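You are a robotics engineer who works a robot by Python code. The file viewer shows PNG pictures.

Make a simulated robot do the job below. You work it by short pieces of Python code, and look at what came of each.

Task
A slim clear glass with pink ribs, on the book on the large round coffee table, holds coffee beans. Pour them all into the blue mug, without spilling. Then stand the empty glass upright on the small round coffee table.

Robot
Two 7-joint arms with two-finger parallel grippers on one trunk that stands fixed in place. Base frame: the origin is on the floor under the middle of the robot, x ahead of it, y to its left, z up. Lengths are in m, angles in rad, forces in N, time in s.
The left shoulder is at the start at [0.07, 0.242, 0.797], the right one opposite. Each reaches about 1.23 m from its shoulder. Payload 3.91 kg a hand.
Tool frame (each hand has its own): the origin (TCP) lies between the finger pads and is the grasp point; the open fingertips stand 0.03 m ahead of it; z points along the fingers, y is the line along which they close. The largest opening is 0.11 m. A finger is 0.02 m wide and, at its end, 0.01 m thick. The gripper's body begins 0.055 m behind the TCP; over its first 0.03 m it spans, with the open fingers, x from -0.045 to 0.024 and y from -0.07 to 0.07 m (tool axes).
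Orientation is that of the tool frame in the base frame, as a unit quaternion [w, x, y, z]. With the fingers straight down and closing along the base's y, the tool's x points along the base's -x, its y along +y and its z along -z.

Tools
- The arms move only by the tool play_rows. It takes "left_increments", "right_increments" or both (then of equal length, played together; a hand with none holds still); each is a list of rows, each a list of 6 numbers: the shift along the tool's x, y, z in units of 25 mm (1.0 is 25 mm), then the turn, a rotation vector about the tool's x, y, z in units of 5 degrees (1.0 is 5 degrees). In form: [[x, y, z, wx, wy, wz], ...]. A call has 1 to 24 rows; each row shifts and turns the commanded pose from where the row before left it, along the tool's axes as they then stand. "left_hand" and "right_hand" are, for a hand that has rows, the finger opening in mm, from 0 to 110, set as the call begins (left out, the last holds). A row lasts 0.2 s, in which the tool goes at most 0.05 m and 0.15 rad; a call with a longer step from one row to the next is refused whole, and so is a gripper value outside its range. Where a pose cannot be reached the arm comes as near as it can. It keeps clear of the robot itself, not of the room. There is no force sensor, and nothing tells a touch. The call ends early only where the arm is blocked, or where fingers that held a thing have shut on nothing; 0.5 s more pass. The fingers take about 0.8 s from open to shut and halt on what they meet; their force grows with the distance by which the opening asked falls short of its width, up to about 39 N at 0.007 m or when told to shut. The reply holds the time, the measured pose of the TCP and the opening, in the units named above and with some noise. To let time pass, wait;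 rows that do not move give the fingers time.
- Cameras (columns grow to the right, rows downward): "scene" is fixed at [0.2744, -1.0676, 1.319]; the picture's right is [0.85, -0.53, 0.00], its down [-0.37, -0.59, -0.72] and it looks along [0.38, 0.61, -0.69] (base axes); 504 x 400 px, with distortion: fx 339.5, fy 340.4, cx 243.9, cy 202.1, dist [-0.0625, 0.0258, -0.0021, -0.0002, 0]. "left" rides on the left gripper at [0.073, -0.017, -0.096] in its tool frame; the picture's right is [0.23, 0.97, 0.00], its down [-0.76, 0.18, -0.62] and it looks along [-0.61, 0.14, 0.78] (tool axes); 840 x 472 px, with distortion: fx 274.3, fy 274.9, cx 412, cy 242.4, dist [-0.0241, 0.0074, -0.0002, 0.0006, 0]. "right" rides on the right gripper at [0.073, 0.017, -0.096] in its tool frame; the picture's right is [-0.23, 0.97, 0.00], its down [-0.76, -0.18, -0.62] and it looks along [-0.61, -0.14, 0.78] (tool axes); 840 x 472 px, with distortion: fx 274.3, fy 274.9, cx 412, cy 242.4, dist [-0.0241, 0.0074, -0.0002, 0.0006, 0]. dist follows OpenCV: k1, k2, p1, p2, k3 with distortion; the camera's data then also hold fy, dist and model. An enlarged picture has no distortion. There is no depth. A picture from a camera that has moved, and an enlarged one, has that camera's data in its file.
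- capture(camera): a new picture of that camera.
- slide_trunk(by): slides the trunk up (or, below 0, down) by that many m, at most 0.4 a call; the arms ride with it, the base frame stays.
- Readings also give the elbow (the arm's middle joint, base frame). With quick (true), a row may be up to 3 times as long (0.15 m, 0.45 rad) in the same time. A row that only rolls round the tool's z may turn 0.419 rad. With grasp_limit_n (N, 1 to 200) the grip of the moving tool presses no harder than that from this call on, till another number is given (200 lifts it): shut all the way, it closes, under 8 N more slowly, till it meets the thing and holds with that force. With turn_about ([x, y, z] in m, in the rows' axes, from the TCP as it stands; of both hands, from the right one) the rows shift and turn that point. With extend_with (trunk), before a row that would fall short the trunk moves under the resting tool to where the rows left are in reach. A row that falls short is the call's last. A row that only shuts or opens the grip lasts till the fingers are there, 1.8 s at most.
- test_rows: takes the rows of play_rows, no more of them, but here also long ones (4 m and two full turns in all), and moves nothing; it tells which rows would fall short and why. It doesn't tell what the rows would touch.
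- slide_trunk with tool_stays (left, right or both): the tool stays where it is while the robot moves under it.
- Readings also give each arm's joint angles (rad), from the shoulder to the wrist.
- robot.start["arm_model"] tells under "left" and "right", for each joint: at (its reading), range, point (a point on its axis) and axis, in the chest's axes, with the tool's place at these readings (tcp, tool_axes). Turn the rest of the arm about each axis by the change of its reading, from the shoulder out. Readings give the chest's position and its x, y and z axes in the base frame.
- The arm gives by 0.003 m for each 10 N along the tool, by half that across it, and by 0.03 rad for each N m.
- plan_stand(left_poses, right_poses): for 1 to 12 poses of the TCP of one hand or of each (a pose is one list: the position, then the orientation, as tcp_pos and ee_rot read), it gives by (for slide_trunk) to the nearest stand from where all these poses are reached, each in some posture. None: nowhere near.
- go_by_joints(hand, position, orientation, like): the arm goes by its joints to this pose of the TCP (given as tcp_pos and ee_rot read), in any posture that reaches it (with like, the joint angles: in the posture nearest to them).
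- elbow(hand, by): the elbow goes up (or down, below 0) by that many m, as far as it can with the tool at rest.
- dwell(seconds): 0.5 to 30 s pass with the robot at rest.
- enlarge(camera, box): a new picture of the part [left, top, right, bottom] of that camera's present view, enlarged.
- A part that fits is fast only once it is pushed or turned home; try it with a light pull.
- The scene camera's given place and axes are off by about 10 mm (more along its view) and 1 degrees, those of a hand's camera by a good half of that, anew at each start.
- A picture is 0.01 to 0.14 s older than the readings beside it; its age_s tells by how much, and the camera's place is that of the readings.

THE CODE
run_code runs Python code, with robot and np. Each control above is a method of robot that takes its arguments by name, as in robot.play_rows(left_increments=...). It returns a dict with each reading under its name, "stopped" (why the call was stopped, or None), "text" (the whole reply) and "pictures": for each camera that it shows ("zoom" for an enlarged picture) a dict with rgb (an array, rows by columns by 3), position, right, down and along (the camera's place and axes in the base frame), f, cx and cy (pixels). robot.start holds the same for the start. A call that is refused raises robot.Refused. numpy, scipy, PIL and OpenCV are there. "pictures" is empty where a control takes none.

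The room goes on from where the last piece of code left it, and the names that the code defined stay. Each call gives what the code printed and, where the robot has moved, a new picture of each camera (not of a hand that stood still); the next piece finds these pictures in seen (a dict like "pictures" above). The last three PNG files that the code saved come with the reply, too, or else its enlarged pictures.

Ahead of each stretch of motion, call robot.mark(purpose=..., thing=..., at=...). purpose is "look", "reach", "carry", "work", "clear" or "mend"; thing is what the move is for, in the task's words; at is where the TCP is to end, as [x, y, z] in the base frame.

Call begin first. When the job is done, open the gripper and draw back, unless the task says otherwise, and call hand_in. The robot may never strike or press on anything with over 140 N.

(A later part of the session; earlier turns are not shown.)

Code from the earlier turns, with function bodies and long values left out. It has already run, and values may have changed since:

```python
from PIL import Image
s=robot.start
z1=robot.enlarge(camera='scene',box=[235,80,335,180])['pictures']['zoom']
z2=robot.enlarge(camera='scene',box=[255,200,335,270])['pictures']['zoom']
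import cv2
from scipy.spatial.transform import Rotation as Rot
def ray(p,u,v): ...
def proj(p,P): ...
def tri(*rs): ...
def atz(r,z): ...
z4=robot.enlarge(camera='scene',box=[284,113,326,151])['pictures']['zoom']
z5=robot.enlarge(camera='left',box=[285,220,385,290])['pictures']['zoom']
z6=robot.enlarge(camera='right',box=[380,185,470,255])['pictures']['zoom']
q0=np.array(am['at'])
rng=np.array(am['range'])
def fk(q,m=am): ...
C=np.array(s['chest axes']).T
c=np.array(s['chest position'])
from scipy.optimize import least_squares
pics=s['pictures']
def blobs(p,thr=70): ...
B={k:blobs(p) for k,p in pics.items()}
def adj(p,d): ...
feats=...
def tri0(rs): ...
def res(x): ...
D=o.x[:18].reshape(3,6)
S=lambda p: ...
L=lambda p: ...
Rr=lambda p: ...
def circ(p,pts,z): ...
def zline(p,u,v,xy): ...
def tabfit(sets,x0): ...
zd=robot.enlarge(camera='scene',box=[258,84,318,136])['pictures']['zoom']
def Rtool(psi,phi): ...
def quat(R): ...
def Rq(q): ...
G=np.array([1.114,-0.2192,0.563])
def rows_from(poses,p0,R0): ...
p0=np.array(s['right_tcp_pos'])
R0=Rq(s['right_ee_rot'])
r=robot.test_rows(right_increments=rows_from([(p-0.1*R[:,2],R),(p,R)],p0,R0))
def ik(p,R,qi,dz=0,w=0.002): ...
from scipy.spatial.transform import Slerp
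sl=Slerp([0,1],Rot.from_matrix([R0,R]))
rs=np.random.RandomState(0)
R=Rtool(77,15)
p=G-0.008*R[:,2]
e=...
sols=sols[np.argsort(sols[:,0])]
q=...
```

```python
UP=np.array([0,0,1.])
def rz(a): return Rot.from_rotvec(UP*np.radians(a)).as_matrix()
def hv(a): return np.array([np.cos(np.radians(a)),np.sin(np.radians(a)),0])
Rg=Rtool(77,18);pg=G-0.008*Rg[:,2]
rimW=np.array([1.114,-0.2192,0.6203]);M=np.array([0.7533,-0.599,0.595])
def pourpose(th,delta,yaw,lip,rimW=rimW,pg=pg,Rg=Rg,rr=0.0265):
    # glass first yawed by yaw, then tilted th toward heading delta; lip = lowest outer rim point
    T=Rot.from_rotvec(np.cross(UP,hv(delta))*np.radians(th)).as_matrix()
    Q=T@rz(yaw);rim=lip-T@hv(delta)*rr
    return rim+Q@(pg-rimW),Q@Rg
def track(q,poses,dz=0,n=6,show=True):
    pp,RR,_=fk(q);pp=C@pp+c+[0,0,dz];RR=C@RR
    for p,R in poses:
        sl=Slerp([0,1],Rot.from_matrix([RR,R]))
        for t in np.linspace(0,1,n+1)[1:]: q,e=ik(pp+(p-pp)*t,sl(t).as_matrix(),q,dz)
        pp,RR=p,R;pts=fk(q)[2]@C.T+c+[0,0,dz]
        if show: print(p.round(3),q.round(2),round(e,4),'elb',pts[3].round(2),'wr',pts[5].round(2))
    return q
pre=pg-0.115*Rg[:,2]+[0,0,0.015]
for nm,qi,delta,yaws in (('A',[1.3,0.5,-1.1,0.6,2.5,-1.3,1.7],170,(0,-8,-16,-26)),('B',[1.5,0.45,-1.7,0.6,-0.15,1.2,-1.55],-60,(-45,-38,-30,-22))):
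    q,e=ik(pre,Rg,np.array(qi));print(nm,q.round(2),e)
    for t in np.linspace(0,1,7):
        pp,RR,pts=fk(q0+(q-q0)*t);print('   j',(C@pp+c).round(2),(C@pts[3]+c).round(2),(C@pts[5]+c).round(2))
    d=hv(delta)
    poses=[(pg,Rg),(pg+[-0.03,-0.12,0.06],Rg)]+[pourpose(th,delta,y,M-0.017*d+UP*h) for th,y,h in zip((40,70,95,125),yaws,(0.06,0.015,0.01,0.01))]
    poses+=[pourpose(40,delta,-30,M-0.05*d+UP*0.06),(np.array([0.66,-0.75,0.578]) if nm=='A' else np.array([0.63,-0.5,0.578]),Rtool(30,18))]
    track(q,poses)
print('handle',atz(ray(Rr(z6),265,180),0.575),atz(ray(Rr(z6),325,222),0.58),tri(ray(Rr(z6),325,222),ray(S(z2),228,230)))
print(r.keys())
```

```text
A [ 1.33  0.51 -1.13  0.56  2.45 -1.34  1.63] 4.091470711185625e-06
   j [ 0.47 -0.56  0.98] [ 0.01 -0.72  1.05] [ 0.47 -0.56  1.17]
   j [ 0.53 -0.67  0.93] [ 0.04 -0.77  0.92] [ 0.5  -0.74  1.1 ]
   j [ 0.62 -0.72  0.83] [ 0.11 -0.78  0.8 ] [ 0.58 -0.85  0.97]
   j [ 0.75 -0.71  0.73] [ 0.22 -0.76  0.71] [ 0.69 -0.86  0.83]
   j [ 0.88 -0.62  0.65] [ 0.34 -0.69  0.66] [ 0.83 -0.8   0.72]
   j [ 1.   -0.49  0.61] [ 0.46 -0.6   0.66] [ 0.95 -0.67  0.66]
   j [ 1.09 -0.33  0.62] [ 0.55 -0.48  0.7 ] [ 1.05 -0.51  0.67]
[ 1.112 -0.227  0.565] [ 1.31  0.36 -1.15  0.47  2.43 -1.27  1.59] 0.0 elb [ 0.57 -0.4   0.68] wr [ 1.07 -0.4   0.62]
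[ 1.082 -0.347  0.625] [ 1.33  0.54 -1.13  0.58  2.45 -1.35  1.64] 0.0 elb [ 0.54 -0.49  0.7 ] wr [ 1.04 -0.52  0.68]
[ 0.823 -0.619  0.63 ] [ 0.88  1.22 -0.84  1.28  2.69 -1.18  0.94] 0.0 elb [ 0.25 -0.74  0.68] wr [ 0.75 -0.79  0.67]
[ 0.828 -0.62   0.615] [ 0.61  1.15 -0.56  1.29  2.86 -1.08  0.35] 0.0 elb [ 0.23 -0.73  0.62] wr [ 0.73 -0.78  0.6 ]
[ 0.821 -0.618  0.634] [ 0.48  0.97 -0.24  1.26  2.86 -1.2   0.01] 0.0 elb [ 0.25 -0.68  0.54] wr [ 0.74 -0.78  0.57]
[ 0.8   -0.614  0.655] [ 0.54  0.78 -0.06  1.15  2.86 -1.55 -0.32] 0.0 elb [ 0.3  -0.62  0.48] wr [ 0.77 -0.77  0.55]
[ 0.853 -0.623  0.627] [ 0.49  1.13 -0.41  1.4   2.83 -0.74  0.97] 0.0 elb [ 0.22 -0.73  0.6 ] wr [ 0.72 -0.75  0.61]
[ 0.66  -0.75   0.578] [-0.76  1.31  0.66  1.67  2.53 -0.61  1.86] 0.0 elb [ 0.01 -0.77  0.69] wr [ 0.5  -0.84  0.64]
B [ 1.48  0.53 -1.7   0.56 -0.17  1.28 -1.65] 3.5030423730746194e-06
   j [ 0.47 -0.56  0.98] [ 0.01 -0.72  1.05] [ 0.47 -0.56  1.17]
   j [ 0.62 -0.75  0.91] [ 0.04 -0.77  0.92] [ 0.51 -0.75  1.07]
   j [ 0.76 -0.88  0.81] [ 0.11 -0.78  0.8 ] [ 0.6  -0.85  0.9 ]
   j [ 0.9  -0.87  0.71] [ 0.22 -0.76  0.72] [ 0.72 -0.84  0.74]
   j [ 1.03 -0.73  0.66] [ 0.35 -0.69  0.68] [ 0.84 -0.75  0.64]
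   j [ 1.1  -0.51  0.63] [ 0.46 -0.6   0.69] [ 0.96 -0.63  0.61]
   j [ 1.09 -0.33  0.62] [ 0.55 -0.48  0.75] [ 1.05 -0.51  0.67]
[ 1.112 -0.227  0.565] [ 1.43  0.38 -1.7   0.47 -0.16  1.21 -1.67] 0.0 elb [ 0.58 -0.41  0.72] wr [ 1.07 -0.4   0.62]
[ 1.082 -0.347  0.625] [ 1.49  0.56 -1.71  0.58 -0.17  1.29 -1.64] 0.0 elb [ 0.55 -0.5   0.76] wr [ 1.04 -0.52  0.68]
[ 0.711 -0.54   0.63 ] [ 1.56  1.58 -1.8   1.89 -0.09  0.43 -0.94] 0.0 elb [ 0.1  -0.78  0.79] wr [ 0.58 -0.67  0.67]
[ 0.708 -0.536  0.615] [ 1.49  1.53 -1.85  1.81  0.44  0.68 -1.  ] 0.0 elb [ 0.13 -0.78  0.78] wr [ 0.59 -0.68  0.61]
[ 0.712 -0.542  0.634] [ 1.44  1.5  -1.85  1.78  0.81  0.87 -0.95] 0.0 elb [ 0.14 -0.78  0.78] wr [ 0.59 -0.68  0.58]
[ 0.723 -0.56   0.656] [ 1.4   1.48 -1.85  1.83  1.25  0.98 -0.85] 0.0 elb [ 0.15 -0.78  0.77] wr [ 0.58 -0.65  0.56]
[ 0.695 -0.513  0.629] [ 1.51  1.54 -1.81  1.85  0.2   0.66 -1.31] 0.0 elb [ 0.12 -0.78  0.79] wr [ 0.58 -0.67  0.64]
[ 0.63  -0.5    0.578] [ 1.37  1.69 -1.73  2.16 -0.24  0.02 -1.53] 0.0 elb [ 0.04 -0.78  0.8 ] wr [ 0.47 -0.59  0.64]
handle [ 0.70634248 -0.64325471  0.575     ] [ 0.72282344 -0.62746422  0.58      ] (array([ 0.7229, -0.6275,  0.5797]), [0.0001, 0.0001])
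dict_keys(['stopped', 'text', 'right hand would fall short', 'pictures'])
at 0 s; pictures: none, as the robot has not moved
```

```python
def Rroll(psi,phi,roll): return Rtool(psi,phi)@Rot.from_rotvec([0,0,np.radians(roll)]).as_matrix()
rimT=Rg.T@(rimW-pg);axT=Rg.T@UP
def lipinfo(R):
    a=R@axT;th=np.degrees(np.arccos(a[2]));d=np.array([a[0],a[1],0]);d/=np.linalg.norm(d)+1e-9
    n=d*a[2]-UP*np.hypot(a[0],a[1])
    return th,d,R@rimT+0.0265*n
def ppose(psi,phi,roll,back,h):
    R=Rroll(psi,phi,roll);th,d,off=lipinfo(R)
    return M-back*d+UP*h-off,R
def box(x,y,z,st=0.005):
    g=np.meshgrid(*[np.linspace(a,b,max(2,int(abs(b-a)/st)+1)) for a,b in (x,y,z)]);return np.stack([k.ravel() for k in g],1)
def handpts(gap):
    h=gap/2;o={}
    o['fing']=np.vstack([box((-.01,.01),(sg*h,sg*(h+.012)),(-.0,.03)) for sg in(1,-1)]+[box((-.011,.011),(sg*h,sg*(h+.018)),(-.055,.0)) for sg in(1,-1)])
    o['body']=np.vstack([box((-.045,.024),(-.062,.062),(-.085,-.055)),box((-.045,.035),(-.065,.065),(-.125,-.085)),box((-.05,.05),(-.05,.05),(-.24,-.125),0.01)])
    o['cam']=box((.03,.1),(-.015,.05),(-.125,-.078))
    return o
def glasspts():
    u=np.cross(axT,[0,1,0]);u/=np.linalg.norm(u);v=np.cross(axT,u);P=[]
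    for dd in np.arange(0,0.126,0.003):
        r_=np.interp(dd,[0,0.006,0.047,0.085,0.102,0.125],[0.0266,0.0278,0.0245,0.021,0.0235,0.02])
        for an in np.linspace(0,2*np.pi,48,endpoint=False): P.append(rimT-dd*axT+r_*(np.cos(an)*u+np.sin(an)*v))
    return np.array(P)
def dcyl(W,cx,r,z0,z1):
    dr=np.linalg.norm(W[:,:2]-np.array(cx)[:2],axis=1)-r;dz=np.maximum(W[:,2]-z1,z0-W[:,2])
    return (np.hypot(np.maximum(dr,0),np.maximum(dz,0))+np.minimum(np.maximum(dr,dz),0)).min()
def dmug(W): return min(dcyl(W,M,0.04,0.5,M[2]),*[dcyl(W,M+hv(223)*k,0.007,0.52,M[2]-0.008) for k in(0.045,0.055,0.066)])
def clear(p,R,f,gap=0.048,glass=True):
    o=handpts(gap)
    if glass:o['glass']=glasspts()
    return {k:int(round(1000*f(P@R.T+p))) for k,P in o.items()}
def dbook(W): return min(dcyl(W,(1.003,-0.221),0.039,0.49,0.627),dcyl(W,(1.003,-0.221),0.03,0.6,0.70),dcyl(W,(1.003,-0.221),0.045,0.7,0.77),dcyl(W,(1.075,-0.118),0.07,0.625,0.712),dcyl(W,(1.075,-0.118),0.042,0.49,0.56))
print('grasp',clear(pg,Rg,dbook,0.076))
for nm,qi,sg,psi in (('A',[1.3,0.5,-1.1,0.6,2.5,-1.3,1.7],-1,72),('B',[1.5,0.45,-1.7,0.6,-0.15,1.2,-1.55],1,72)):
    q,e=ik(pre,Rg,np.array(qi));print(nm)
    pp=[ppose(psi,20,sg*ro,0.017,h) for ro,h in ((45,0.05),(65,0.025),(80,0.014),(97,0.009),(120,0.008),(140,0.008))]
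    for p,R in pp: th,d,_=lipinfo(R);print(round(th),round(np.degrees(np.arctan2(d[1],d[0]))),clear(p,R,dmug))
    track(q,[(pg,Rg),(pg+[-0.03,-0.12,0.06],Rg)]+pp+[(np.array([0.72,-0.68,0.72]),Rroll(70,20,sg*60)),(np.array([0.6,-0.66,0.578]),Rtool(65,18))])
```

```text
grasp {'fing': 13, 'body': 14, 'cam': 53, 'glass': 13}
A
42 167 {'fing': 5, 'body': 31, 'cam': 78, 'glass': 19}
61 172 {'fing': 11, 'body': 28, 'cam': 64, 'glass': 12}
75 176 {'fing': 19, 'body': 31, 'cam': 56, 'glass': 8}
90 -179 {'fing': 24, 'body': 35, 'cam': 48, 'glass': 8}
110 -169 {'fing': 31, 'body': 42, 'cam': 32, 'glass': 8}
125 -157 {'fing': 39, 'body': 50, 'cam': 27, 'glass': 8}
[ 1.112 -0.227  0.565] [ 1.31  0.36 -1.15  0.47  2.43 -1.27  1.59] 0.0 elb [ 0.57 -0.4   0.68] wr [ 1.07 -0.4   0.62]
[ 1.082 -0.347  0.625] [ 1.33  0.54 -1.13  0.58  2.45 -1.35  1.64] 0.0 elb [ 0.54 -0.49  0.7 ] wr [ 1.04 -0.52  0.68]
[ 0.824 -0.623  0.623] [ 0.98  1.19 -0.92  1.22  2.55 -1.32  0.89] 0.0 elb [ 0.27 -0.73  0.69] wr [ 0.77 -0.79  0.69]
[ 0.83  -0.617  0.618] [ 0.95  1.17 -0.87  1.21  2.52 -1.33  0.56] 0.0 elb [ 0.28 -0.73  0.68] wr [ 0.77 -0.79  0.68]
[ 0.83  -0.612  0.622] [ 0.93  1.16 -0.83  1.23  2.5  -1.32  0.32] 0.0 elb [ 0.28 -0.73  0.67] wr [ 0.77 -0.78  0.69]
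[ 0.825 -0.605  0.633] [ 0.9   1.17 -0.78  1.26  2.48 -1.32  0.05] 0.0 elb [ 0.27 -0.73  0.67] wr [ 0.77 -0.77  0.7 ]
[ 0.812 -0.595  0.65 ] [ 0.86  1.19 -0.71  1.33  2.46 -1.31 -0.3 ] 0.0 elb [ 0.26 -0.74  0.67] wr [ 0.76 -0.76  0.72]
[ 0.795 -0.587  0.661] [ 0.8   1.21 -0.65  1.39  2.45 -1.29 -0.62] 0.0 elb [ 0.24 -0.74  0.67] wr [ 0.74 -0.76  0.73]
[ 0.72 -0.68  0.72] [ 0.87  1.43 -0.78  1.4   2.66 -1.34  0.69] 0.0 elb [ 0.16 -0.77  0.75] wr [ 0.66 -0.85  0.78]
[ 0.6   -0.66   0.578] [ 1.83  1.69 -2.1   1.67  2.86 -1.09  1.43] 0.0 elb [ 0.04 -0.78  0.77] wr [ 0.52 -0.82  0.64]
B
42 -23 {'fing': 5, 'body': 10, 'cam': 53, 'glass': 19}
61 -28 {'fing': 11, 'body': 4, 'cam': 30, 'glass': 12}
75 -32 {'fing': 19, 'body': 4, 'cam': 24, 'glass': 8}
90 -37 {'fing': 24, 'body': 16, 'cam': 24, 'glass': 8}
110 -47 {'fing': 31, 'body': 33, 'cam': 23, 'glass': 8}
125 -59 {'fing': 39, 'body': 49, 'cam': 22, 'glass': 8}
[ 1.112 -0.227  0.565] [ 1.43  0.38 -1.7   0.47 -0.16  1.21 -1.67] 0.0 elb [ 0.58 -0.41  0.72] wr [ 1.07 -0.4   0.62]
[ 1.082 -0.347  0.625] [ 1.49  0.56 -1.71  0.58 -0.17  1.29 -1.64] 0.0 elb [ 0.55 -0.5   0.76] wr [ 1.04 -0.52  0.68]
[ 0.682 -0.577  0.623] [ 1.68  1.51 -1.89  1.66 -0.3   1.07 -0.84] 0.0 elb [ 0.14 -0.78  0.79] wr [ 0.63 -0.75  0.69]
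[ 0.68  -0.569  0.618] [ 1.68  1.51 -1.9   1.67 -0.3   1.05 -0.5 ] 0.0 elb [ 0.14 -0.78  0.79] wr [ 0.63 -0.74  0.68]
[ 0.684 -0.564  0.622] [ 1.7   1.5  -1.91  1.68 -0.3   1.05 -0.22] 0.0 elb [ 0.14 -0.78  0.79] wr [ 0.63 -0.73  0.69]
[ 0.692 -0.561  0.633] [ 1.72  1.49 -1.92  1.67 -0.3   1.05  0.09] 0.0 elb [ 0.15 -0.78  0.8 ] wr [ 0.64 -0.73  0.7 ]
[ 0.709 -0.561  0.65 ] [ 1.76  1.47 -1.93  1.64 -0.3   1.06  0.52] 0.0 elb [ 0.16 -0.78  0.8 ] wr [ 0.65 -0.73  0.72]
[ 0.726 -0.564  0.661] [ 1.78  1.43 -1.95  1.6  -0.28  1.07  0.87] 0.0 elb [ 0.18 -0.77  0.81] wr [ 0.67 -0.73  0.73]
[ 0.72 -0.68  0.72] [ 1.77  1.46 -1.82  1.4  -0.32  1.29 -0.47] 0.0 elb [ 0.16 -0.78  0.81] wr [ 0.66 -0.85  0.78]
[ 0.6   -0.66   0.578] [ 1.68  1.68 -1.97  1.67 -0.25  1.08 -1.74] 0.0 elb [ 0.05 -0.78  0.78] wr [ 0.52 -0.82  0.64]
at 0 s; pictures: none, as the robot has not moved
```

```python
def armclear(q,dz=0):
    pts=fk(q)[2]@C.T+c+[0,0,dz];o=[]
    for a,b,r_ in((pts[2],pts[3],0.075),(pts[3],pts[4],0.075),(pts[4],pts[5],0.062)):
        W=np.linspace(a,b,15)
        o.append([dmug(W)-r_,dcyl(W,(0.593,-0.61),0.28,0.45,0.512)-r_,dbook(W)-r_])
    return (np.min(o,0)*1000).round().astype(int)
pre=pg-0.10*hv(77)+UP*0.14
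qpre,e=ik(pre,Rg,np.array([1.5,0.5,-1.25,0.6,2.5,-1.3,1.7]));print(pre,qpre.round(2),e)
for t in np.linspace(0,1,13):
    q=q0+(qpre-q0)*t;pp,RR,pts=fk(q);print((C@pp+c).round(2),(C@pts[3]+c).round(2),armclear(q),clear(C@pp+c,C@RR,lambda W:min(dmug(W),dbook(W)),0.11,False))
q=track(qpre,[(pg-0.07*hv(77)+UP*0.03,Rg),(pg,Rg)]);print(armclear(q))
```

```text
[ 1.08979337 -0.32405045  0.70547214] [ 1.44  0.54 -1.25  0.62  2.53 -1.32  1.71] 1.6821093561722355e-06
[ 0.47 -0.56  0.98] [ 0.01 -0.72  1.05] [567 401 654] {'fing': 427, 'body': 486, 'cam': 541}
[ 0.49 -0.62  0.96] [ 0.01 -0.75  0.98] [538 383 677] {'fing': 389, 'body': 454, 'cam': 507}
[ 0.53 -0.66  0.93] [ 0.03 -0.77  0.92] [496 363 690] {'fing': 343, 'body': 411, 'cam': 462}
[ 0.57 -0.69  0.89] [ 0.07 -0.78  0.86] [445 332 688] {'fing': 289, 'body': 359, 'cam': 409}
[ 0.62 -0.71  0.84] [ 0.11 -0.78  0.8 ] [387 288 673] {'fing': 228, 'body': 300, 'cam': 350}
[ 0.68 -0.71  0.8 ] [ 0.16 -0.78  0.76] [322 221 642] {'fing': 163, 'body': 236, 'cam': 288}
[ 0.74 -0.69  0.75] [ 0.22 -0.76  0.72] [254 161 598] {'fing': 107, 'body': 174, 'cam': 231}
[ 0.81 -0.66  0.72] [ 0.28 -0.73  0.7 ] [186 118 543] {'fing': 65, 'body': 118, 'cam': 182}
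[ 0.88 -0.61  0.69] [ 0.34 -0.7   0.68] [122  97 477] {'fing': 59, 'body': 79, 'cam': 153}
[ 0.94 -0.54  0.68] [ 0.4  -0.66  0.68] [ 71  97 404] {'fing': 94, 'body': 94, 'cam': 165}
[ 1.   -0.47  0.67] [ 0.46 -0.61  0.69] [ 49 108 327] {'fing': 158, 'body': 134, 'cam': 210}
[ 1.05 -0.4   0.68] [ 0.51 -0.55  0.72] [ 53 127 250] {'fing': 93, 'body': 168, 'cam': 177}
[ 1.09 -0.32  0.71] [ 0.55 -0.49  0.75] [ 83 158 174] {'fing': 19, 'body': 89, 'cam': 120}
[ 1.097 -0.295  0.595] [ 1.34  0.47 -1.24  0.54  2.54 -1.29  1.6 ] 0.0 elb [ 0.56 -0.46  0.7 ] wr [ 1.06 -0.47  0.65]
[ 1.112 -0.227  0.565] [ 1.33  0.37 -1.24  0.47  2.53 -1.25  1.57] 0.0 elb [ 0.57 -0.41  0.68] wr [ 1.07 -0.4   0.62]
[70 70 86]
at 0 s; pictures: none, as the robot has not moved
```

```python
pre=pg-0.13*hv(80)+UP*0.15
qpre,e=ik(pre,Rg,np.array([1.5,0.5,-1.25,0.6,2.5,-1.3,1.7]));print(pre,qpre.round(2),e)
robot.mark(purpose='reach',thing='slim clear glass with pink ribs',at=[*map(float,pg)])
r=robot.go_by_joints(hand='right',position=[*map(float,pre)],orientation=quat(Rg),like=[*map(float,qpre)])
print(r['text'])
```

```text
[ 1.08971421 -0.35463846  0.71547214] [ 1.46  0.54 -1.24  0.55  2.53 -1.38  1.7 ] 3.4041718266994087e-06
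time_s: 6.3
left_tcp_pos: [0.7728, -0.1149, 0.9375]
left_ee_rot: [-0.001, -0.001, 1.0, 0.001]
left_finger_gap: 0.11
left_joint angles: [1.761, 0.185, -1.183, 1.403, 1.688, -2.011, 1.281]
left_elbow: [0.5936, 0.3087, 0.9141]
right_tcp_pos: [1.0914, -0.3555, 0.7156]
right_ee_rot: [-0.366, 0.634, 0.503, 0.459]
right_finger_gap: 0.1099
right_joint angles: [1.456, 0.569, -1.239, 0.616, 2.524, -1.358, 1.712]
right_elbow: [0.5418, -0.5044, 0.7556]
trunk travel left (down, up): [-0.242, 0.698]
chest position: [0.0093, -0.003, 0.8042]
chest axes: [[0.9999, 0.0001, -0.012], [-0.0001, 1.0, 0.003], [0.012, -0.003, 0.9999]]
at 6 s; pictures: scene, right
```

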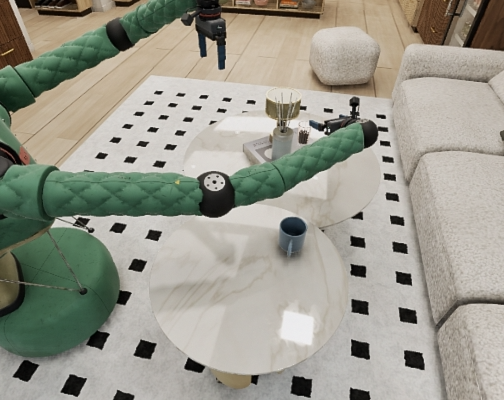

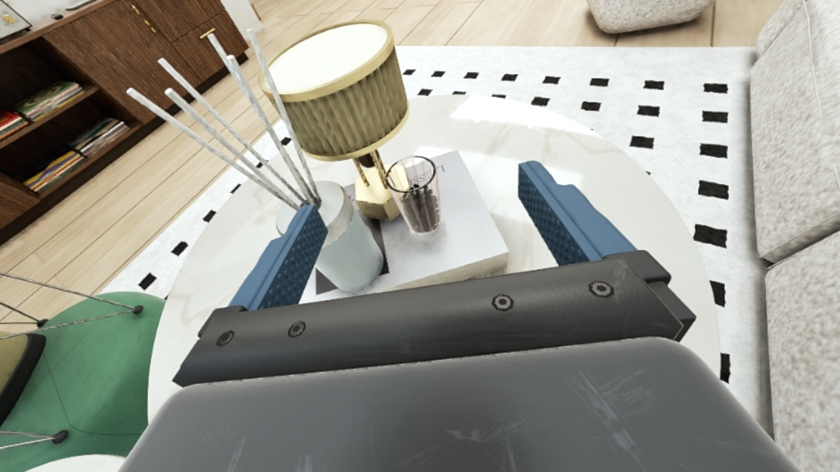

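```python
r1=r;pR1=seen['right']
def camR(p): return np.stack([p['right'],p['down'],p['along']],1)
C0=camR(pics['right']);dR=np.r_[C0.T@D[2][:3],C0.T@D[2][3:]]
def RH(p,d=None):
    d=dR if d is None else d;Cc=camR(p);return adj(p,np.r_[Cc@d[:3],Cc@d[3:]])
y1=robot.enlarge(camera='right',box=[340,140,520,265])['pictures']['zoom']
y2=robot.enlarge(camera='right',box=[110,10,530,310])['pictures']['zoom']
def ring(cn,r_,n=40): return np.array([np.array(cn)+r_*hv(a) for a in np.linspace(0,360,n)])
def overlay(p,Ps,name):
    im=np.ascontiguousarray(p['rgb']).copy()
    for P in Ps:
        for u,v in proj(p,P): cv2.circle(im,(int(round(u)),int(round(v))),1,(255,0,0),-1)
    Image.fromarray(im).save(name)
overlay(RH(y1),[ring(rimW,0.0265),ring([1.114,-0.2192,0.4955],0.018),np.array([[1.2,-0.279,0.4955],[1.215,-0.067,0.4955]])],'o1.png')
overlay(RH(y2),[ring([1.003,-0.221,0.626],0.039),ring([1.075,-0.118,0.71],0.07)],'o2.png')
```

```text
at 6 s; pictures: o1.png, o2.png
```

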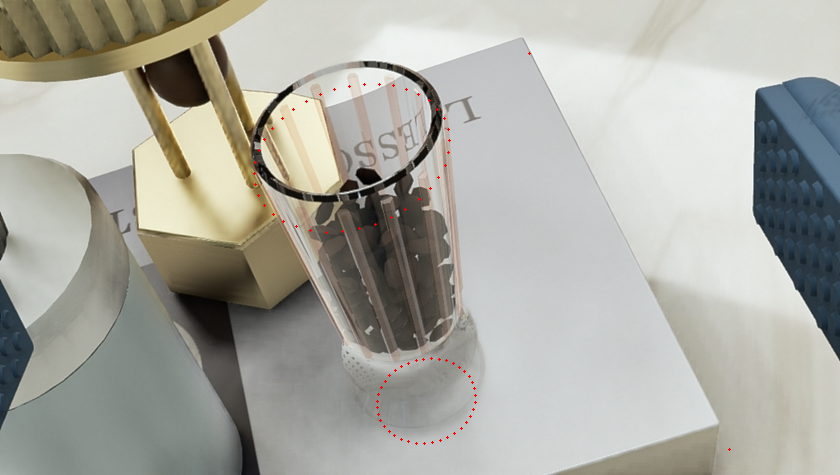

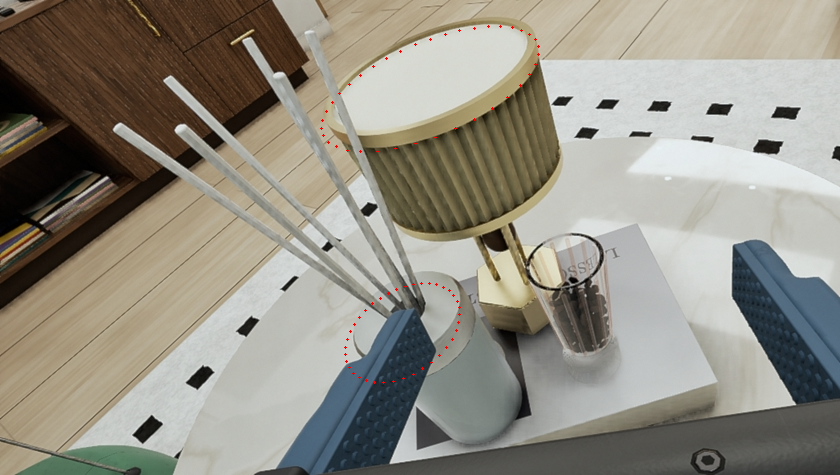

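```python
B['r1']=blobs(RH(pR1));allp=dict(pics);allp['r1']=pR1
B0={'scene':blobs(S(pics['scene'])),'left':blobs(L(pics['left'])),'right':blobs(Rr(pics['right'])),'r1':B['r1']}
def mkcl(B0):
    cl=[]
    for k in B0:
        for b in B0[k]:
            if not 33<b[4]<52: continue
            for c_ in cl:
                if np.linalg.norm(c_[0][1][2:4]-b[2:4])<0.07 and k not in [x[0] for x in c_]: c_.append((k,b));break
            else: cl.append([(k,b)])
    return [c_ for c_ in cl if len(c_)>1]
cl=mkcl(B0);print(len(cl),sum(any(k=='r1' for k,b in c_) for c_ in cl))
cc,_=circ(RH(y1),[(252,153),(444,112),(370,61),(325,202),(290,85),(410,170)],0.62);uv=proj(RH(y1),[*cc[:2],0.62])[0];print(cc,_,uv)
feats['glass']=feats['glass'][:2]+[('r1',y1,*uv)]
feats['bk3']=[('scene',z1,415,282),('r1',y1,718,424)]
feats['bk4']=[('scene',z4,171,147),('r1',y1,523,38)]
feats['t1']=[('scene',zd,184,130),('left',z5,176,268),('r1',y2,118,127)]
feats['t2']=[('scene',zd,155,92),('left',z5,360,337),('r1',y2,169,78)]
feats['t3']=[('scene',zd,205,65),('r1',y2,247,39)]
feats['t4']=[('scene',zd,280,67),('r1',y2,310,32)]
feats['t5']=[('scene',zd,320,104),('r1',y2,279,75)]
feats['t6']=[('scene',zd,281,135),('r1',y2,181,128)]
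def mk(k,p,x):
    if k=='scene': return adj(p,x[:6])
    if k=='left': return adj(p,x[6:12])
    return RH(p,x[12:18])
def res(x):
    zf=x[18];r=list(x[:6]/np.array([.008]*3+[.012]*3))+list(x[6:18]/np.array(([.004]*3+[.007]*3)*2))+[(zf-0.01)/0.008]
    pp={k:mk(k,allp[k],x) for k in allp}
    for c_ in cl:
        W=np.mean([atz(ray(pp[k],b[0],b[1]),zf) for k,b in c_],0)
        for k,b in c_: r+=list((proj(pp[k],W)[0]-b[:2])/0.5)
    for n,f in feats.items():
        qq=[mk(k,p,x) for k,p,u,v in f]
        W=tri0([ray(q,ff[2],ff[3]) for q,ff in zip(qq,f)])
        for q,ff in zip(qq,f):
            o_,d_=ray(q,ff[2],ff[3]);r+=list(np.cross(W-o_,d_)/0.0007)
    return np.array(r)
o=least_squares(res,np.r_[D[0],D[1],dR,0.005],x_scale=0.01,loss='soft_l1');X=o.x;print(X[:18].reshape(3,6).round(4),X[18],np.sqrt((o.fun**2).mean()))
for n,f in feats.items(): print(n,tri(*[ray(mk(k,p,X),u,v) for k,p,u,v in f]))
y3=robot.enlarge(camera='right',box=[270,140,570,270])['pictures']['zoom']
```

```text
30 9
[ 1.1158 -0.2087  0.0264] 0.0005 [345.47874484 127.54044524]
[[ 0.0093 -0.0059  0.0093 -0.0031  0.0018 -0.0077]
 [-0.002   0.0014  0.0033 -0.0043  0.0012  0.0058]
 [ 0.0055  0.0012  0.0004 -0.0043  0.0001 -0.0137]] -0.0008416818926777937 0.3985394062495529
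glass (array([ 1.1167, -0.2118,  0.6198]), [0.0003, 0.0002, 0.0001])
mug (array([ 0.7556, -0.5959,  0.5951]), [0.0011, 0.0011])
bk1 (array([ 0.92  , -0.2525,  0.4953]), [0.0005, 0.0005])
bk2 (array([ 0.9353, -0.0379,  0.4942]), [0.0005, 0.0004, 0.0008])
bk2b (array([ 0.9365, -0.0373,  0.452 ]), [0.0004, 0.0005, 0.0007])
diff (array([ 1.0079, -0.2111,  0.6255]), [0.0005, 0.0005])
bk3 (array([ 1.2031, -0.272 ,  0.4953]), [0.0002, 0.0002])
bk4 (array([ 1.2178, -0.0582,  0.4949]), [0.0001, 0.0001])
t1 (array([ 0.9697, -0.2197,  0.7645]), [0.0004, 0.0004, 0.0001])
t2 (array([ 0.9802, -0.1832,  0.7648]), [0.0005, 0.0005, 0.0003])
t3 (array([ 1.0154, -0.1746,  0.7655]), [0.0001, 0.0001])
t4 (array([ 1.0454, -0.1943,  0.7645]), [0.0001, 0.0001])
t5 (array([ 1.0372, -0.2347,  0.7652]), [0.0001, 0.0001])
t6 (array([ 1.0034, -0.2484,  0.765 ]), [0.0, 0.0])
at 6 s; pictures: 046_zoom.png
```

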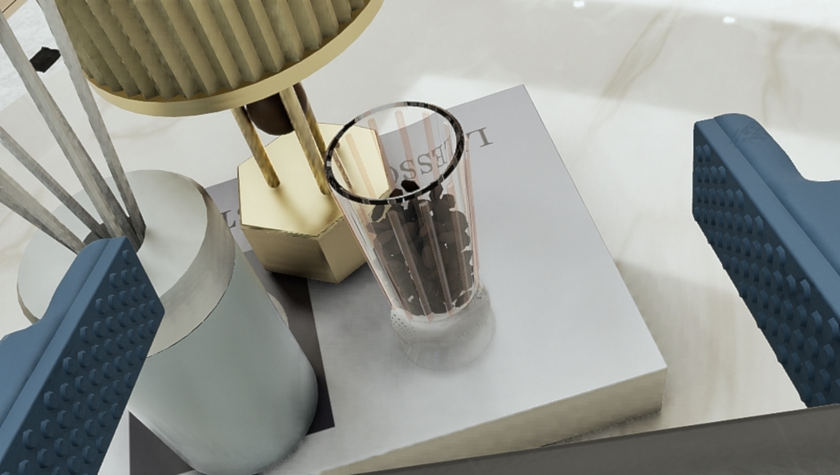

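```python
def pose(r): return np.array(r['right_tcp_pos']),Rq(r['right_ee_rot'])
pc,Rc=pose(r1)
for d_ in (np.zeros(6),X[12:18]):
    q=RH(y3,d_)
    for u,v in [(127,238),(165,311),(695,123),(693,215)]:
        o_,dd=ray(q,u,v);o_=Rc.T@(o_-pc);dd=Rc.T@dd
        print((o_+dd*(0.03-o_[2])/dd[2]).round(4))
    print(o_.round(4))
dR=X[12:18];S=lambda p:adj(p,X[:6]);L=lambda p:adj(p,X[6:12])
print('lamp',circ(S(z1),[(176,62),(316,64),(246,30),(246,96)],0.710),circ(RH(y2),[(328,108),(500,17),(540,45),(385,146)],0.71))
for z in (0.62,0.63,0.64,0.65): print(z,circ(RH(y2),[(400,228),(450,240),(520,215),(563,158)],z))
```

```text
[ 0.013  -0.0488  0.03  ]
[-0.0044 -0.0489  0.03  ]
[0.0119 0.0549 0.03  ]
[-0.0061  0.0547  0.03  ]
[ 0.0733  0.018  -0.0939]
[ 0.009  -0.0448  0.03  ]
[-0.0087 -0.0447  0.03  ]
[0.0095 0.0596 0.03  ]
[-0.0086  0.0596  0.03  ]
[ 0.0709  0.0231 -0.0944]
lamp (array([ 1.0791, -0.1093,  0.0697]), np.float64(0.0005)) (array([ 1.0787, -0.1154,  0.0721]), np.float64(0.0032))
0.62 (array([ 1.0753, -0.0782,  0.0759]), np.float64(0.0004))
0.63 (array([ 1.0765, -0.0964,  0.072 ]), np.float64(0.0004))
0.64 (array([ 1.0777, -0.1145,  0.068 ]), np.float64(0.0003))
0.65 (array([ 1.079 , -0.1326,  0.0641]), np.float64(0.0003))
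at 6 s; pictures: none, as the robot has not moved
```

```python
tips=[((127,238),(1,-1)),((165,311),(-1,-1)),((695,123),(1,1)),((693,215),(-1,1))]
pc1,Rc1=pose(r1)
def res2(x):
    r=list(res(x[:19]));hx,hy,hz=x[19:22];r+=[(hy-0.055)/0.002,(hz-0.03)/0.002]
    q=RH(y3,x[12:18])
    for (u,v),(a,b) in tips:
        o_,d_=ray(q,u,v);r+=list(np.cross(pc1+Rc1@[a*hx,b*hy,hz]-o_,d_)/0.001)
    return np.array(r)
o=least_squares(res2,np.r_[X,0.009,0.054,0.031],x_scale=0.01);X=o.x[:19];print(X[:18].reshape(3,6).round(4),o.x[18:],np.sqrt((o.fun**2).mean()))
F={}
for n,f in feats.items(): F[n]=tri(*[ray(mk(k,p,X),u,v) for k,p,u,v in f]);print(n,F[n])
dR=X[12:18]
print(Rc1.T@(y3['position']-pc1),Rc1.T@(pR1['position']-pc1),Rc1.T@(y1['position']-pc1))
```

```text
[[ 0.0077 -0.0074  0.0112 -0.0034  0.0008 -0.0061]
 [-0.0057 -0.0048  0.0064 -0.0044  0.0016  0.0077]
 [-0.0012  0.0032 -0.0053 -0.0049  0.0008 -0.0155]] [0.00835349 0.00940328 0.05496461 0.03079071] 0.451887750505461
glass (array([ 1.1097, -0.2166,  0.6262]), [0.0004, 0.0003, 0.0002])
mug (array([ 0.7497, -0.6014,  0.6044]), [0.0008, 0.0008])
bk1 (array([ 0.9147, -0.2575,  0.5019]), [0.0006, 0.0006])
bk2 (array([ 0.9294, -0.0445,  0.5012]), [0.0007, 0.0005, 0.0011])
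bk2b (array([ 0.9308, -0.0439,  0.4592]), [0.0005, 0.0006, 0.0009])
diff (array([ 1.0018, -0.2161,  0.6316]), [0.0005, 0.0005])
bk3 (array([ 1.196 , -0.2763,  0.5024]), [0.0005, 0.0005])
bk4 (array([ 1.2099, -0.0643,  0.5024]), [0.0, 0.0])
t1 (array([ 0.9638, -0.2247,  0.7698]), [0.0004, 0.0005, 0.0001])
t2 (array([ 0.9742, -0.1884,  0.7701]), [0.0006, 0.0005, 0.0003])
t3 (array([ 1.0091, -0.1798,  0.7707]), [0.0001, 0.0001])
t4 (array([ 1.0388, -0.1995,  0.7699]), [0.0002, 0.0002])
t5 (array([ 1.0308, -0.2396,  0.7706]), [0.0, 0.0])
t6 (array([ 0.9972, -0.2532,  0.7703]), [0.0, 0.0])
[ 0.0733096   0.01795459 -0.09391099] [ 0.0733096   0.01795459 -0.09391099] [ 0.0733096   0.01795459 -0.09391099]
at 6 s; pictures: none, as the robot has not moved
```

```python
CT=Rq(s['right_ee_rot']).T@camR(pics['right']);cT=np.array([0.073,0.017,-0.096])
def toolof(p):
    R=Rot.from_matrix(camR(p)@CT.T).as_matrix();return p['position']-R@cT,R
pc1,Rc1=toolof(y3);print(pc1,pre)
o=least_squares(res2,o.x,x_scale=0.01);X=o.x[:19];dR=X[12:18];print(X[:18].reshape(3,6).round(4),o.x[18:])
for n,f in feats.items(): F[n]=tri(*[ray(mk(k,p,X),u,v) for k,p,u,v in f])
print(F['glass'],F['diff'],F['mug'],F['bk3'])
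rimW=F['glass'][0];G=rimW-UP*0.057;pg=G-0.008*Rg[:,2]
def dbook(W):
    df=F['diff'][0];lp=rimW+[-0.038,0.102,0];e=df[2]-0.6255
    return min(dcyl(W,df,0.04,0.49,0.627+e),dcyl(W,df,0.03,0.6,0.70),dcyl(W,df,0.043,0.7,0.775),dcyl(W,lp,0.07,0.635+e,0.712+e),dcyl(W,lp,0.042,0.49,0.56))
def bez(P,n,ease=True):
    t=np.linspace(0,1,n+1)[1:]
    if ease: t=t*t*(3-2*t)*0.7+0.3*t
    from math import comb
    k=len(P)-1
    return sum(comb(k,i)*np.outer((1-t)**(k-i)*t**i,P[i]) for i in range(k+1)),t
mid=pg-0.062*hv(77)+UP*0.012
W,_=bez([pre,pre+[0,0.005,-0.09],mid-0.035*hv(77)+UP*0.012,mid],10)
for w in W[::3]: print(w.round(3),clear(w,Rg,dbook,0.078,False))
rows=rows_from([(w,Rg) for w in W],pre,Rg)
print(robot.test_rows(right_increments=rows_from([(w,Rg) for w in W]+[(pg,Rg)],pre,Rg))['text'])
```

```text
[ 1.09247225 -0.35380616  0.71516362] [ 1.08971421 -0.35463846  0.71547214]
[[ 0.0071 -0.0078  0.0119 -0.0037  0.0007 -0.006 ]
 [-0.0058 -0.004   0.0064 -0.0046  0.0014  0.0079]
 [-0.0008  0.0027 -0.005  -0.0052  0.001  -0.0157]] [0.00701859 0.0094073  0.05501961 0.02961804]
(array([ 1.1103, -0.2159,  0.6257]), [0.0004, 0.0004, 0.0002]) (array([ 1.0023, -0.2154,  0.6312]), [0.0005, 0.0005]) (array([ 0.7501, -0.6009,  0.6034]), [0.0009, 0.0009]) (array([ 1.1967, -0.2756,  0.5018]), [0.0005, 0.0005])
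[ 1.09  -0.354  0.703] {'fing': 63, 'body': 126, 'cam': 152}
[ 1.089 -0.34   0.639] {'fing': 53, 'body': 114, 'cam': 132}
[ 1.091 -0.308  0.596] {'fing': 28, 'body': 83, 'cam': 103}
[ 1.095 -0.284  0.583] {'fing': 16, 'body': 61, 'cam': 84}
every row is in reach
at 6 s; pictures: scene
```

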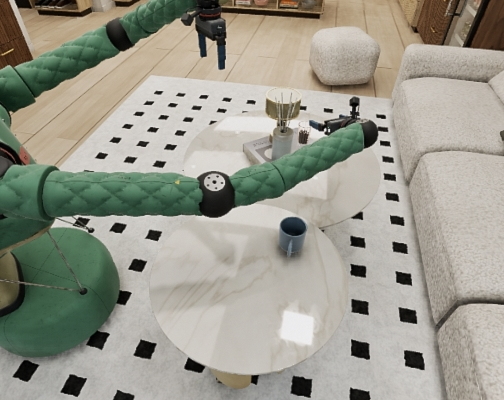

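```python
robot.mark(purpose='reach',thing='slim clear glass with pink ribs',at=[*map(float,pg)])
r=robot.play_rows(right_increments=rows,right_hand=78)
print(r['text']);print(mid,quat(Rg))
cmd=(mid,Rg)
y4=robot.enlarge(camera='right',box=[230,0,600,260])['pictures']['zoom']
print(toolof(y4)[0])
overlay(RH(y4),[ring(rimW,0.0265),ring(rimW-UP*0.124,0.018),ring(F['diff'][0],0.039)],'o1.png')
```

```text
time_s: 8.7
left_tcp_pos: [0.773, -0.1146, 0.9373]
left_ee_rot: [-0.001, -0.001, 1.0, 0.001]
left_finger_gap: 0.11
left_joint angles: [1.759, 0.185, -1.183, 1.403, 1.688, -2.011, 1.281]
left_elbow: [0.5936, 0.3087, 0.9141]
right_tcp_pos: [1.0971, -0.2853, 0.5837]
right_ee_rot: [-0.367, 0.634, 0.504, 0.457]
right_finger_gap: 0.0778
right_joint angles: [1.297, 0.492, -1.15, 0.625, 2.449, -1.26, 1.63]
right_elbow: [0.5484, -0.4686, 0.6777]
right joints allow a turn about the tool's z of: [1.396, -4.712]
trunk travel left (down, up): [-0.242, 0.698]
chest position: [0.0094, -0.0026, 0.8042]
chest axes: [[0.9999, -0.0001, -0.0121], [0.0001, 1.0, 0.0025], [0.0121, -0.0025, 0.9999]]
[ 1.09464151 -0.28372439  0.58317214] [-0.3659049227518005, 0.6331432988300574, 0.5036249202869795, 0.4600055329216435]
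[ 1.09599692 -0.28391417  0.58185595]
at 9 s; pictures: scene, right, o1.png
```

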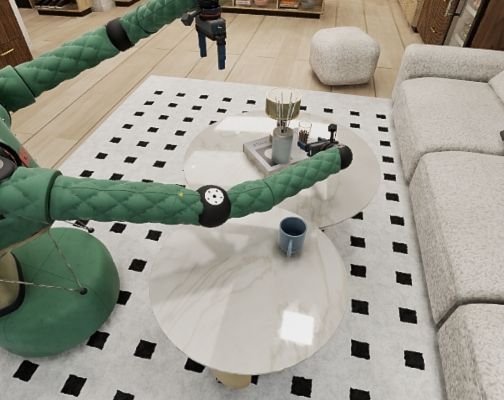

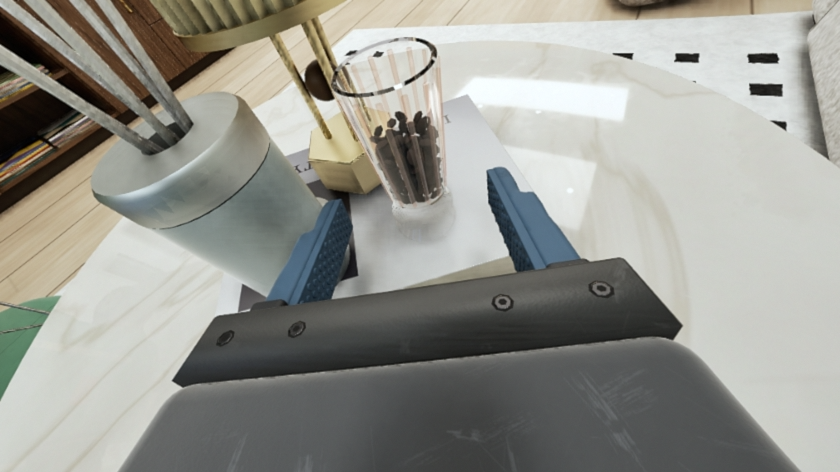

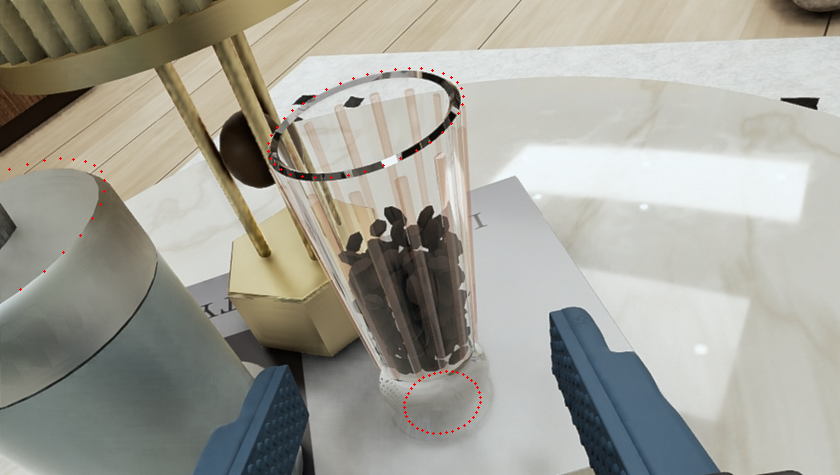

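```python
print(circ(RH(y4),[(267,156),(462,96),(410,70),(320,181),(330,90),(420,152)],rimW[2]))
pgc=pg+[-0.0022,0,0]
W,_=bez([mid,mid+0.03*hv(77)-UP*0.01,pgc],6)
r=robot.play_rows(right_increments=rows_from([(w,Rg) for w in W],*cmd));cmd=(pgc,Rg)
print(r['stopped'],r['right_tcp_pos'],pg,r['right_ee_rot'],r['right_elbow'])
err=np.array(r['right_tcp_pos'])-pg
if r['stopped'] is None and np.linalg.norm(err)<0.005:
    yb=robot.capture(camera='right')['pictures']['right']
    r=robot.play_rows(right_increments=[[0]*6],right_hand=0,grasp_limit_n=20)
    print(r['text'])
rG=r
y5=robot.enlarge(camera='right',box=[230,40,600,320])['pictures']['zoom']
overlay(RH(y5),[ring(rimW,0.0265)],'o1.png')
y6=robot.enlarge(camera='scene',box=[260,95,370,180])['pictures']['zoom'];Image.fromarray(y6['rgb']).save('o2.png')
```

```text
(array([ 1.1099, -0.2175,  0.0265]), np.float64(0.0003))
None [1.1084, -0.2243, 0.5705] [ 1.10858847 -0.22331345  0.57117214] [-0.366, 0.635, 0.503, 0.459] [0.5608, -0.4347, 0.6727]
time_s: 12.3
left_tcp_pos: [0.7729, -0.1146, 0.9374]
left_ee_rot: [-0.001, -0.001, 1.0, 0.001]
left_finger_gap: 0.11
left_joint angles: [1.759, 0.185, -1.183, 1.403, 1.688, -2.009, 1.281]
left_elbow: [0.5936, 0.3087, 0.9141]
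right_tcp_pos: [1.108, -0.2245, 0.5711]
right_ee_rot: [-0.368, 0.632, 0.504, 0.46]
right_finger_gap: 0.0453
right_joint angles: [1.295, 0.417, -1.161, 0.593, 2.445, -1.215, 1.625]
right_elbow: [0.5656, -0.429, 0.6752]
right joints allow a turn about the tool's z of: [1.396, -4.712]
trunk travel left (down, up): [-0.242, 0.698]
chest position: [0.0095, -0.0014, 0.8057]
chest axes: [[0.9999, 0.0001, -0.012], [-0.0001, 1.0, 0.0022], [0.012, -0.0022, 0.9999]]
at 12 s; pictures: scene, right, o1.png, o2.png
```

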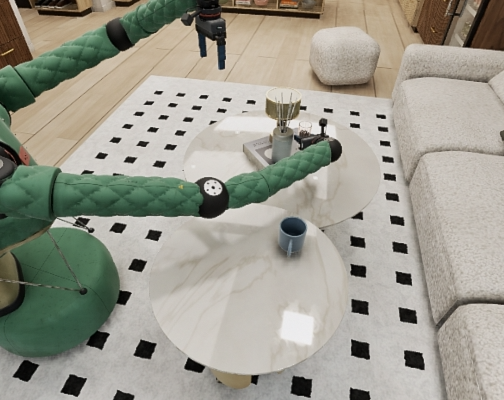

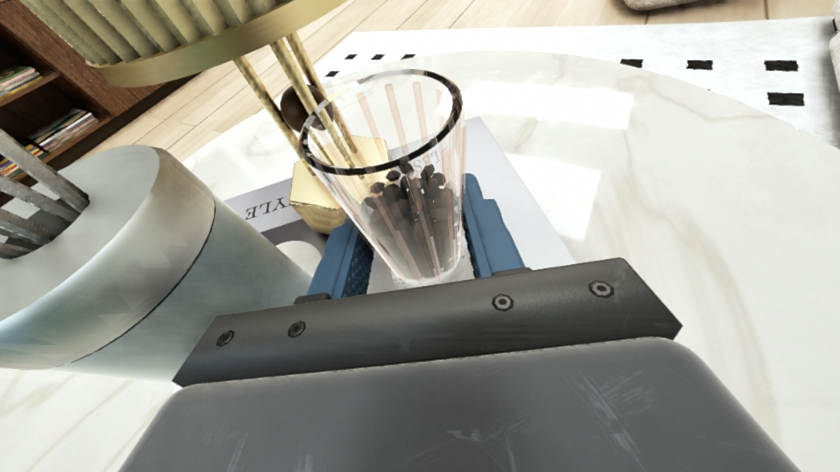

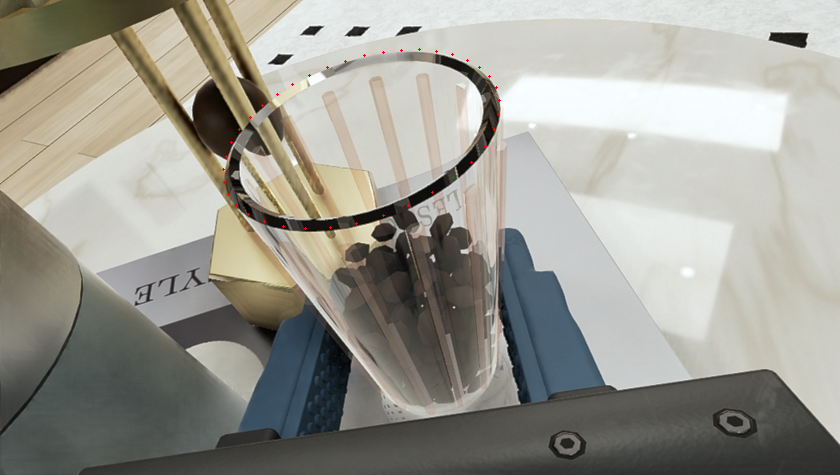

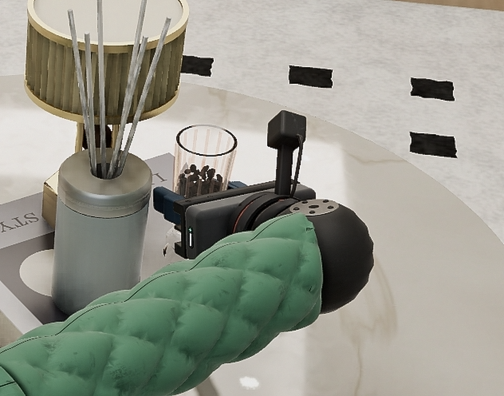

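```python
pG,RG=toolof(y5)
rim_now=np.r_[circ(RH(y5),[(225,180),(501,105),(420,52),(310,232),(320,75),(430,198)],rimW[2])[0][:2],rimW[2]]
rimT=RG.T@(rim_now-pG);axT=RG.T@UP;print(pG,rim_now,rimT,axT)
M=np.array([0.751,-0.601,0.603])
PSI,PHI=72,20
pE,RE=ppose(PSI,PHI,-35,0.04,0.085);print(pE)
n=22
W,t=bez([pgc,pgc+[-0.008,-0.04,0.05],pgc+[-0.01,-0.10,0.19],np.array([1.0,-0.5,0.76]),pE+[0.06,0.0,0.04],pE],n)
u=np.clip((t-0.55)/0.45,0,1);u=u*u*(3-2*u)
poses=[(w,Rroll(77+(PSI-77)*k,18+(PHI-18)*k,-35*k)) for w,k in zip(W,u)]
q=np.array(rG['right_joint angles'])
for i,(p,R) in enumerate(poses):
    q,e=ik(p,R,q)
    if i<6 or i%2: print(p.round(3),q.round(2),armclear(q),clear(p,R,lambda W:min(dmug(W),dbook(W))))
rows=rows_from(poses,*cmd);print(np.linalg.norm(np.array(rows)[:,:3],axis=1).max(),np.linalg.norm(np.array(rows)[:,3:],axis=1).max())
print(robot.test_rows(right_increments=rows+rows_from([ppose(PSI,PHI,-97,0.017,0.01),ppose(PSI,PHI,-150,0.017,0.01)],pE,RE))['text'])
def vcam(p,R):
    q=dict(pics['right']);Cc=R@CT;q.update(position=p+R@cT,right=Cc[:,0],down=Cc[:,1],along=Cc[:,2]);return RH(q)
print(proj(vcam(pE,RE),ring(M,0.04,9)).round())
```

```text
[ 1.10847284 -0.22373182  0.57005774] [ 1.1105 -0.2174  0.6257] [ 0.05497079  0.00050934 -0.01087271] [ 0.95118503 -0.00127232 -0.30861857]
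[ 0.83887425 -0.63226789  0.65619206]
[ 1.106 -0.227  0.576] [ 1.3   0.4  -1.16  0.55  2.45 -1.23  1.62] [57 67 92] {'fing': 21, 'body': 13, 'cam': 51, 'glass': 18}
[ 1.105 -0.232  0.584] [ 1.31  0.41 -1.16  0.56  2.45 -1.24  1.63] [54 71 97] {'fing': 22, 'body': 17, 'cam': 53, 'glass': 21}
[ 1.103 -0.24   0.595] [ 1.32  0.43 -1.16  0.58  2.45 -1.24  1.64] [ 51  78 106] {'fing': 22, 'body': 23, 'cam': 57, 'glass': 27}
[ 1.101 -0.25   0.609] [ 1.33  0.45 -1.16  0.6   2.45 -1.25  1.66] [ 48  86 114] {'fing': 23, 'body': 34, 'cam': 62, 'glass': 36}
[ 1.098 -0.264  0.626] [ 1.34  0.47 -1.16  0.62  2.45 -1.25  1.68] [ 45  97 125] {'fing': 26, 'body': 49, 'cam': 70, 'glass': 41}
[ 1.093 -0.281  0.645] [ 1.35  0.5  -1.16  0.65  2.45 -1.27  1.7 ] [ 44 108 140] {'fing': 29, 'body': 56, 'cam': 80, 'glass': 40}
[ 1.076 -0.327  0.683] [ 1.37  0.58 -1.16  0.71  2.45 -1.3   1.74] [ 49 131 184] {'fing': 46, 'body': 98, 'cam': 118, 'glass': 59}
[ 1.047 -0.389  0.711] [ 1.38  0.68 -1.14  0.78  2.47 -1.34  1.76] [ 63 142 245] {'fing': 93, 'body': 162, 'cam': 179, 'glass': 103}
[ 1.007 -0.46   0.723] [ 1.37  0.79 -1.13  0.85  2.49 -1.39  1.76] [ 85 144 317] {'fing': 164, 'body': 170, 'cam': 250, 'glass': 168}
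[ 0.96  -0.529  0.718] [ 1.32  0.91 -1.09  0.93  2.5  -1.42  1.63] [ 97 138 391] {'fing': 166, 'body': 127, 'cam': 214, 'glass': 178}
[ 0.915 -0.583  0.701] [ 1.25  1.01 -1.05  1.    2.51 -1.42  1.41] [111 129 452] {'fing': 116, 'body': 90, 'cam': 171, 'glass': 128}
[ 0.878 -0.616  0.681] [ 1.18  1.1  -1.01  1.07  2.52 -1.4   1.22] [123 122 493] {'fing': 75, 'body': 73, 'cam': 140, 'glass': 93}
[ 0.853 -0.63   0.665] [ 1.12  1.15 -1.    1.13  2.54 -1.38  1.12] [127 120 514] {'fing': 49, 'body': 62, 'cam': 120, 'glass': 66}
[ 0.839 -0.632  0.656] [ 1.09  1.18 -0.99  1.16  2.56 -1.36  1.09] [126 118 521] {'fing': 35, 'body': 54, 'cam': 110, 'glass': 51}
1.6878969894659965 1.1923098439440214
every row is in reach
[[301. 227.]
 [283. 188.]
 [233. 168.]
 [172. 177.]
 [130. 219.]
 [144. 272.]
 [212. 294.]
 [277. 271.]
 [301. 227.]]
at 12 s; pictures: scene
```

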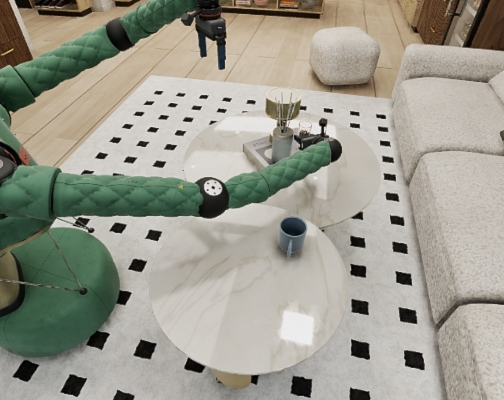

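```python
robot.mark(purpose='carry',thing='glass of coffee beans to the blue mug',at=[*map(float,pE)])
r=robot.play_rows(right_increments=rows);cmd=(pE,RE)
print(r['text']);print(pE,quat(RE))
y7=robot.enlarge(camera='right',box=[90,130,370,320])['pictures']['zoom']
overlay(RH(y7),[ring(M,0.04)],'o1.png')
y8=robot.enlarge(camera='right',box=[230,40,600,320])['pictures']['zoom']
def rimring(p,R,r_=0.0265,dd=0):
    u=np.cross(axT,[0,1,0]);u/=np.linalg.norm(u);v=np.cross(axT,u)
    return np.array([p+R@(rimT-dd*axT+r_*(np.cos(a)*u+np.sin(a)*v)) for a in np.linspace(0,2*np.pi,40)])
overlay(RH(y8),[rimring(*toolof(y8))],'o2.png')
y9=robot.enlarge(camera='scene',box=[260,180,370,265])['pictures']['zoom'];overlay(S(y9),[rimring(*toolof(y8)),ring(M,0.04)],'o3.png')
```

```text
time_s: 17.9
left_tcp_pos: [0.7729, -0.1147, 0.9373]
left_ee_rot: [-0.001, -0.001, 1.0, 0.001]
left_finger_gap: 0.11
left_joint angles: [1.756, 0.188, -1.183, 1.405, 1.688, -2.007, 1.278]
left_elbow: [0.598, 0.3116, 0.9108]
right_tcp_pos: [0.8382, -0.6322, 0.6576]
right_ee_rot: [-0.184, 0.488, 0.659, 0.542]
right_finger_gap: 0.0453
right_joint angles: [1.08, 1.192, -0.984, 1.192, 2.557, -1.349, 1.091]
right_elbow: [0.2876, -0.7361, 0.7098]
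right joints allow a turn about the tool's z of: [2.094, -4.363]
trunk travel left (down, up): [-0.242, 0.698]
chest position: [0.008, -0.0028, 0.8053]
chest axes: [[0.9999, 0.0, -0.01], [0.0, 1.0, 0.0051], [0.01, -0.0051, 0.9999]]
[ 0.83887425 -0.63226789  0.65619206] [-0.18199847405842592, 0.48725030175703626, 0.6584809906903246, 0.54393610266057]
at 18 s; pictures: scene, right, o1.png, o2.png, o3.png
```

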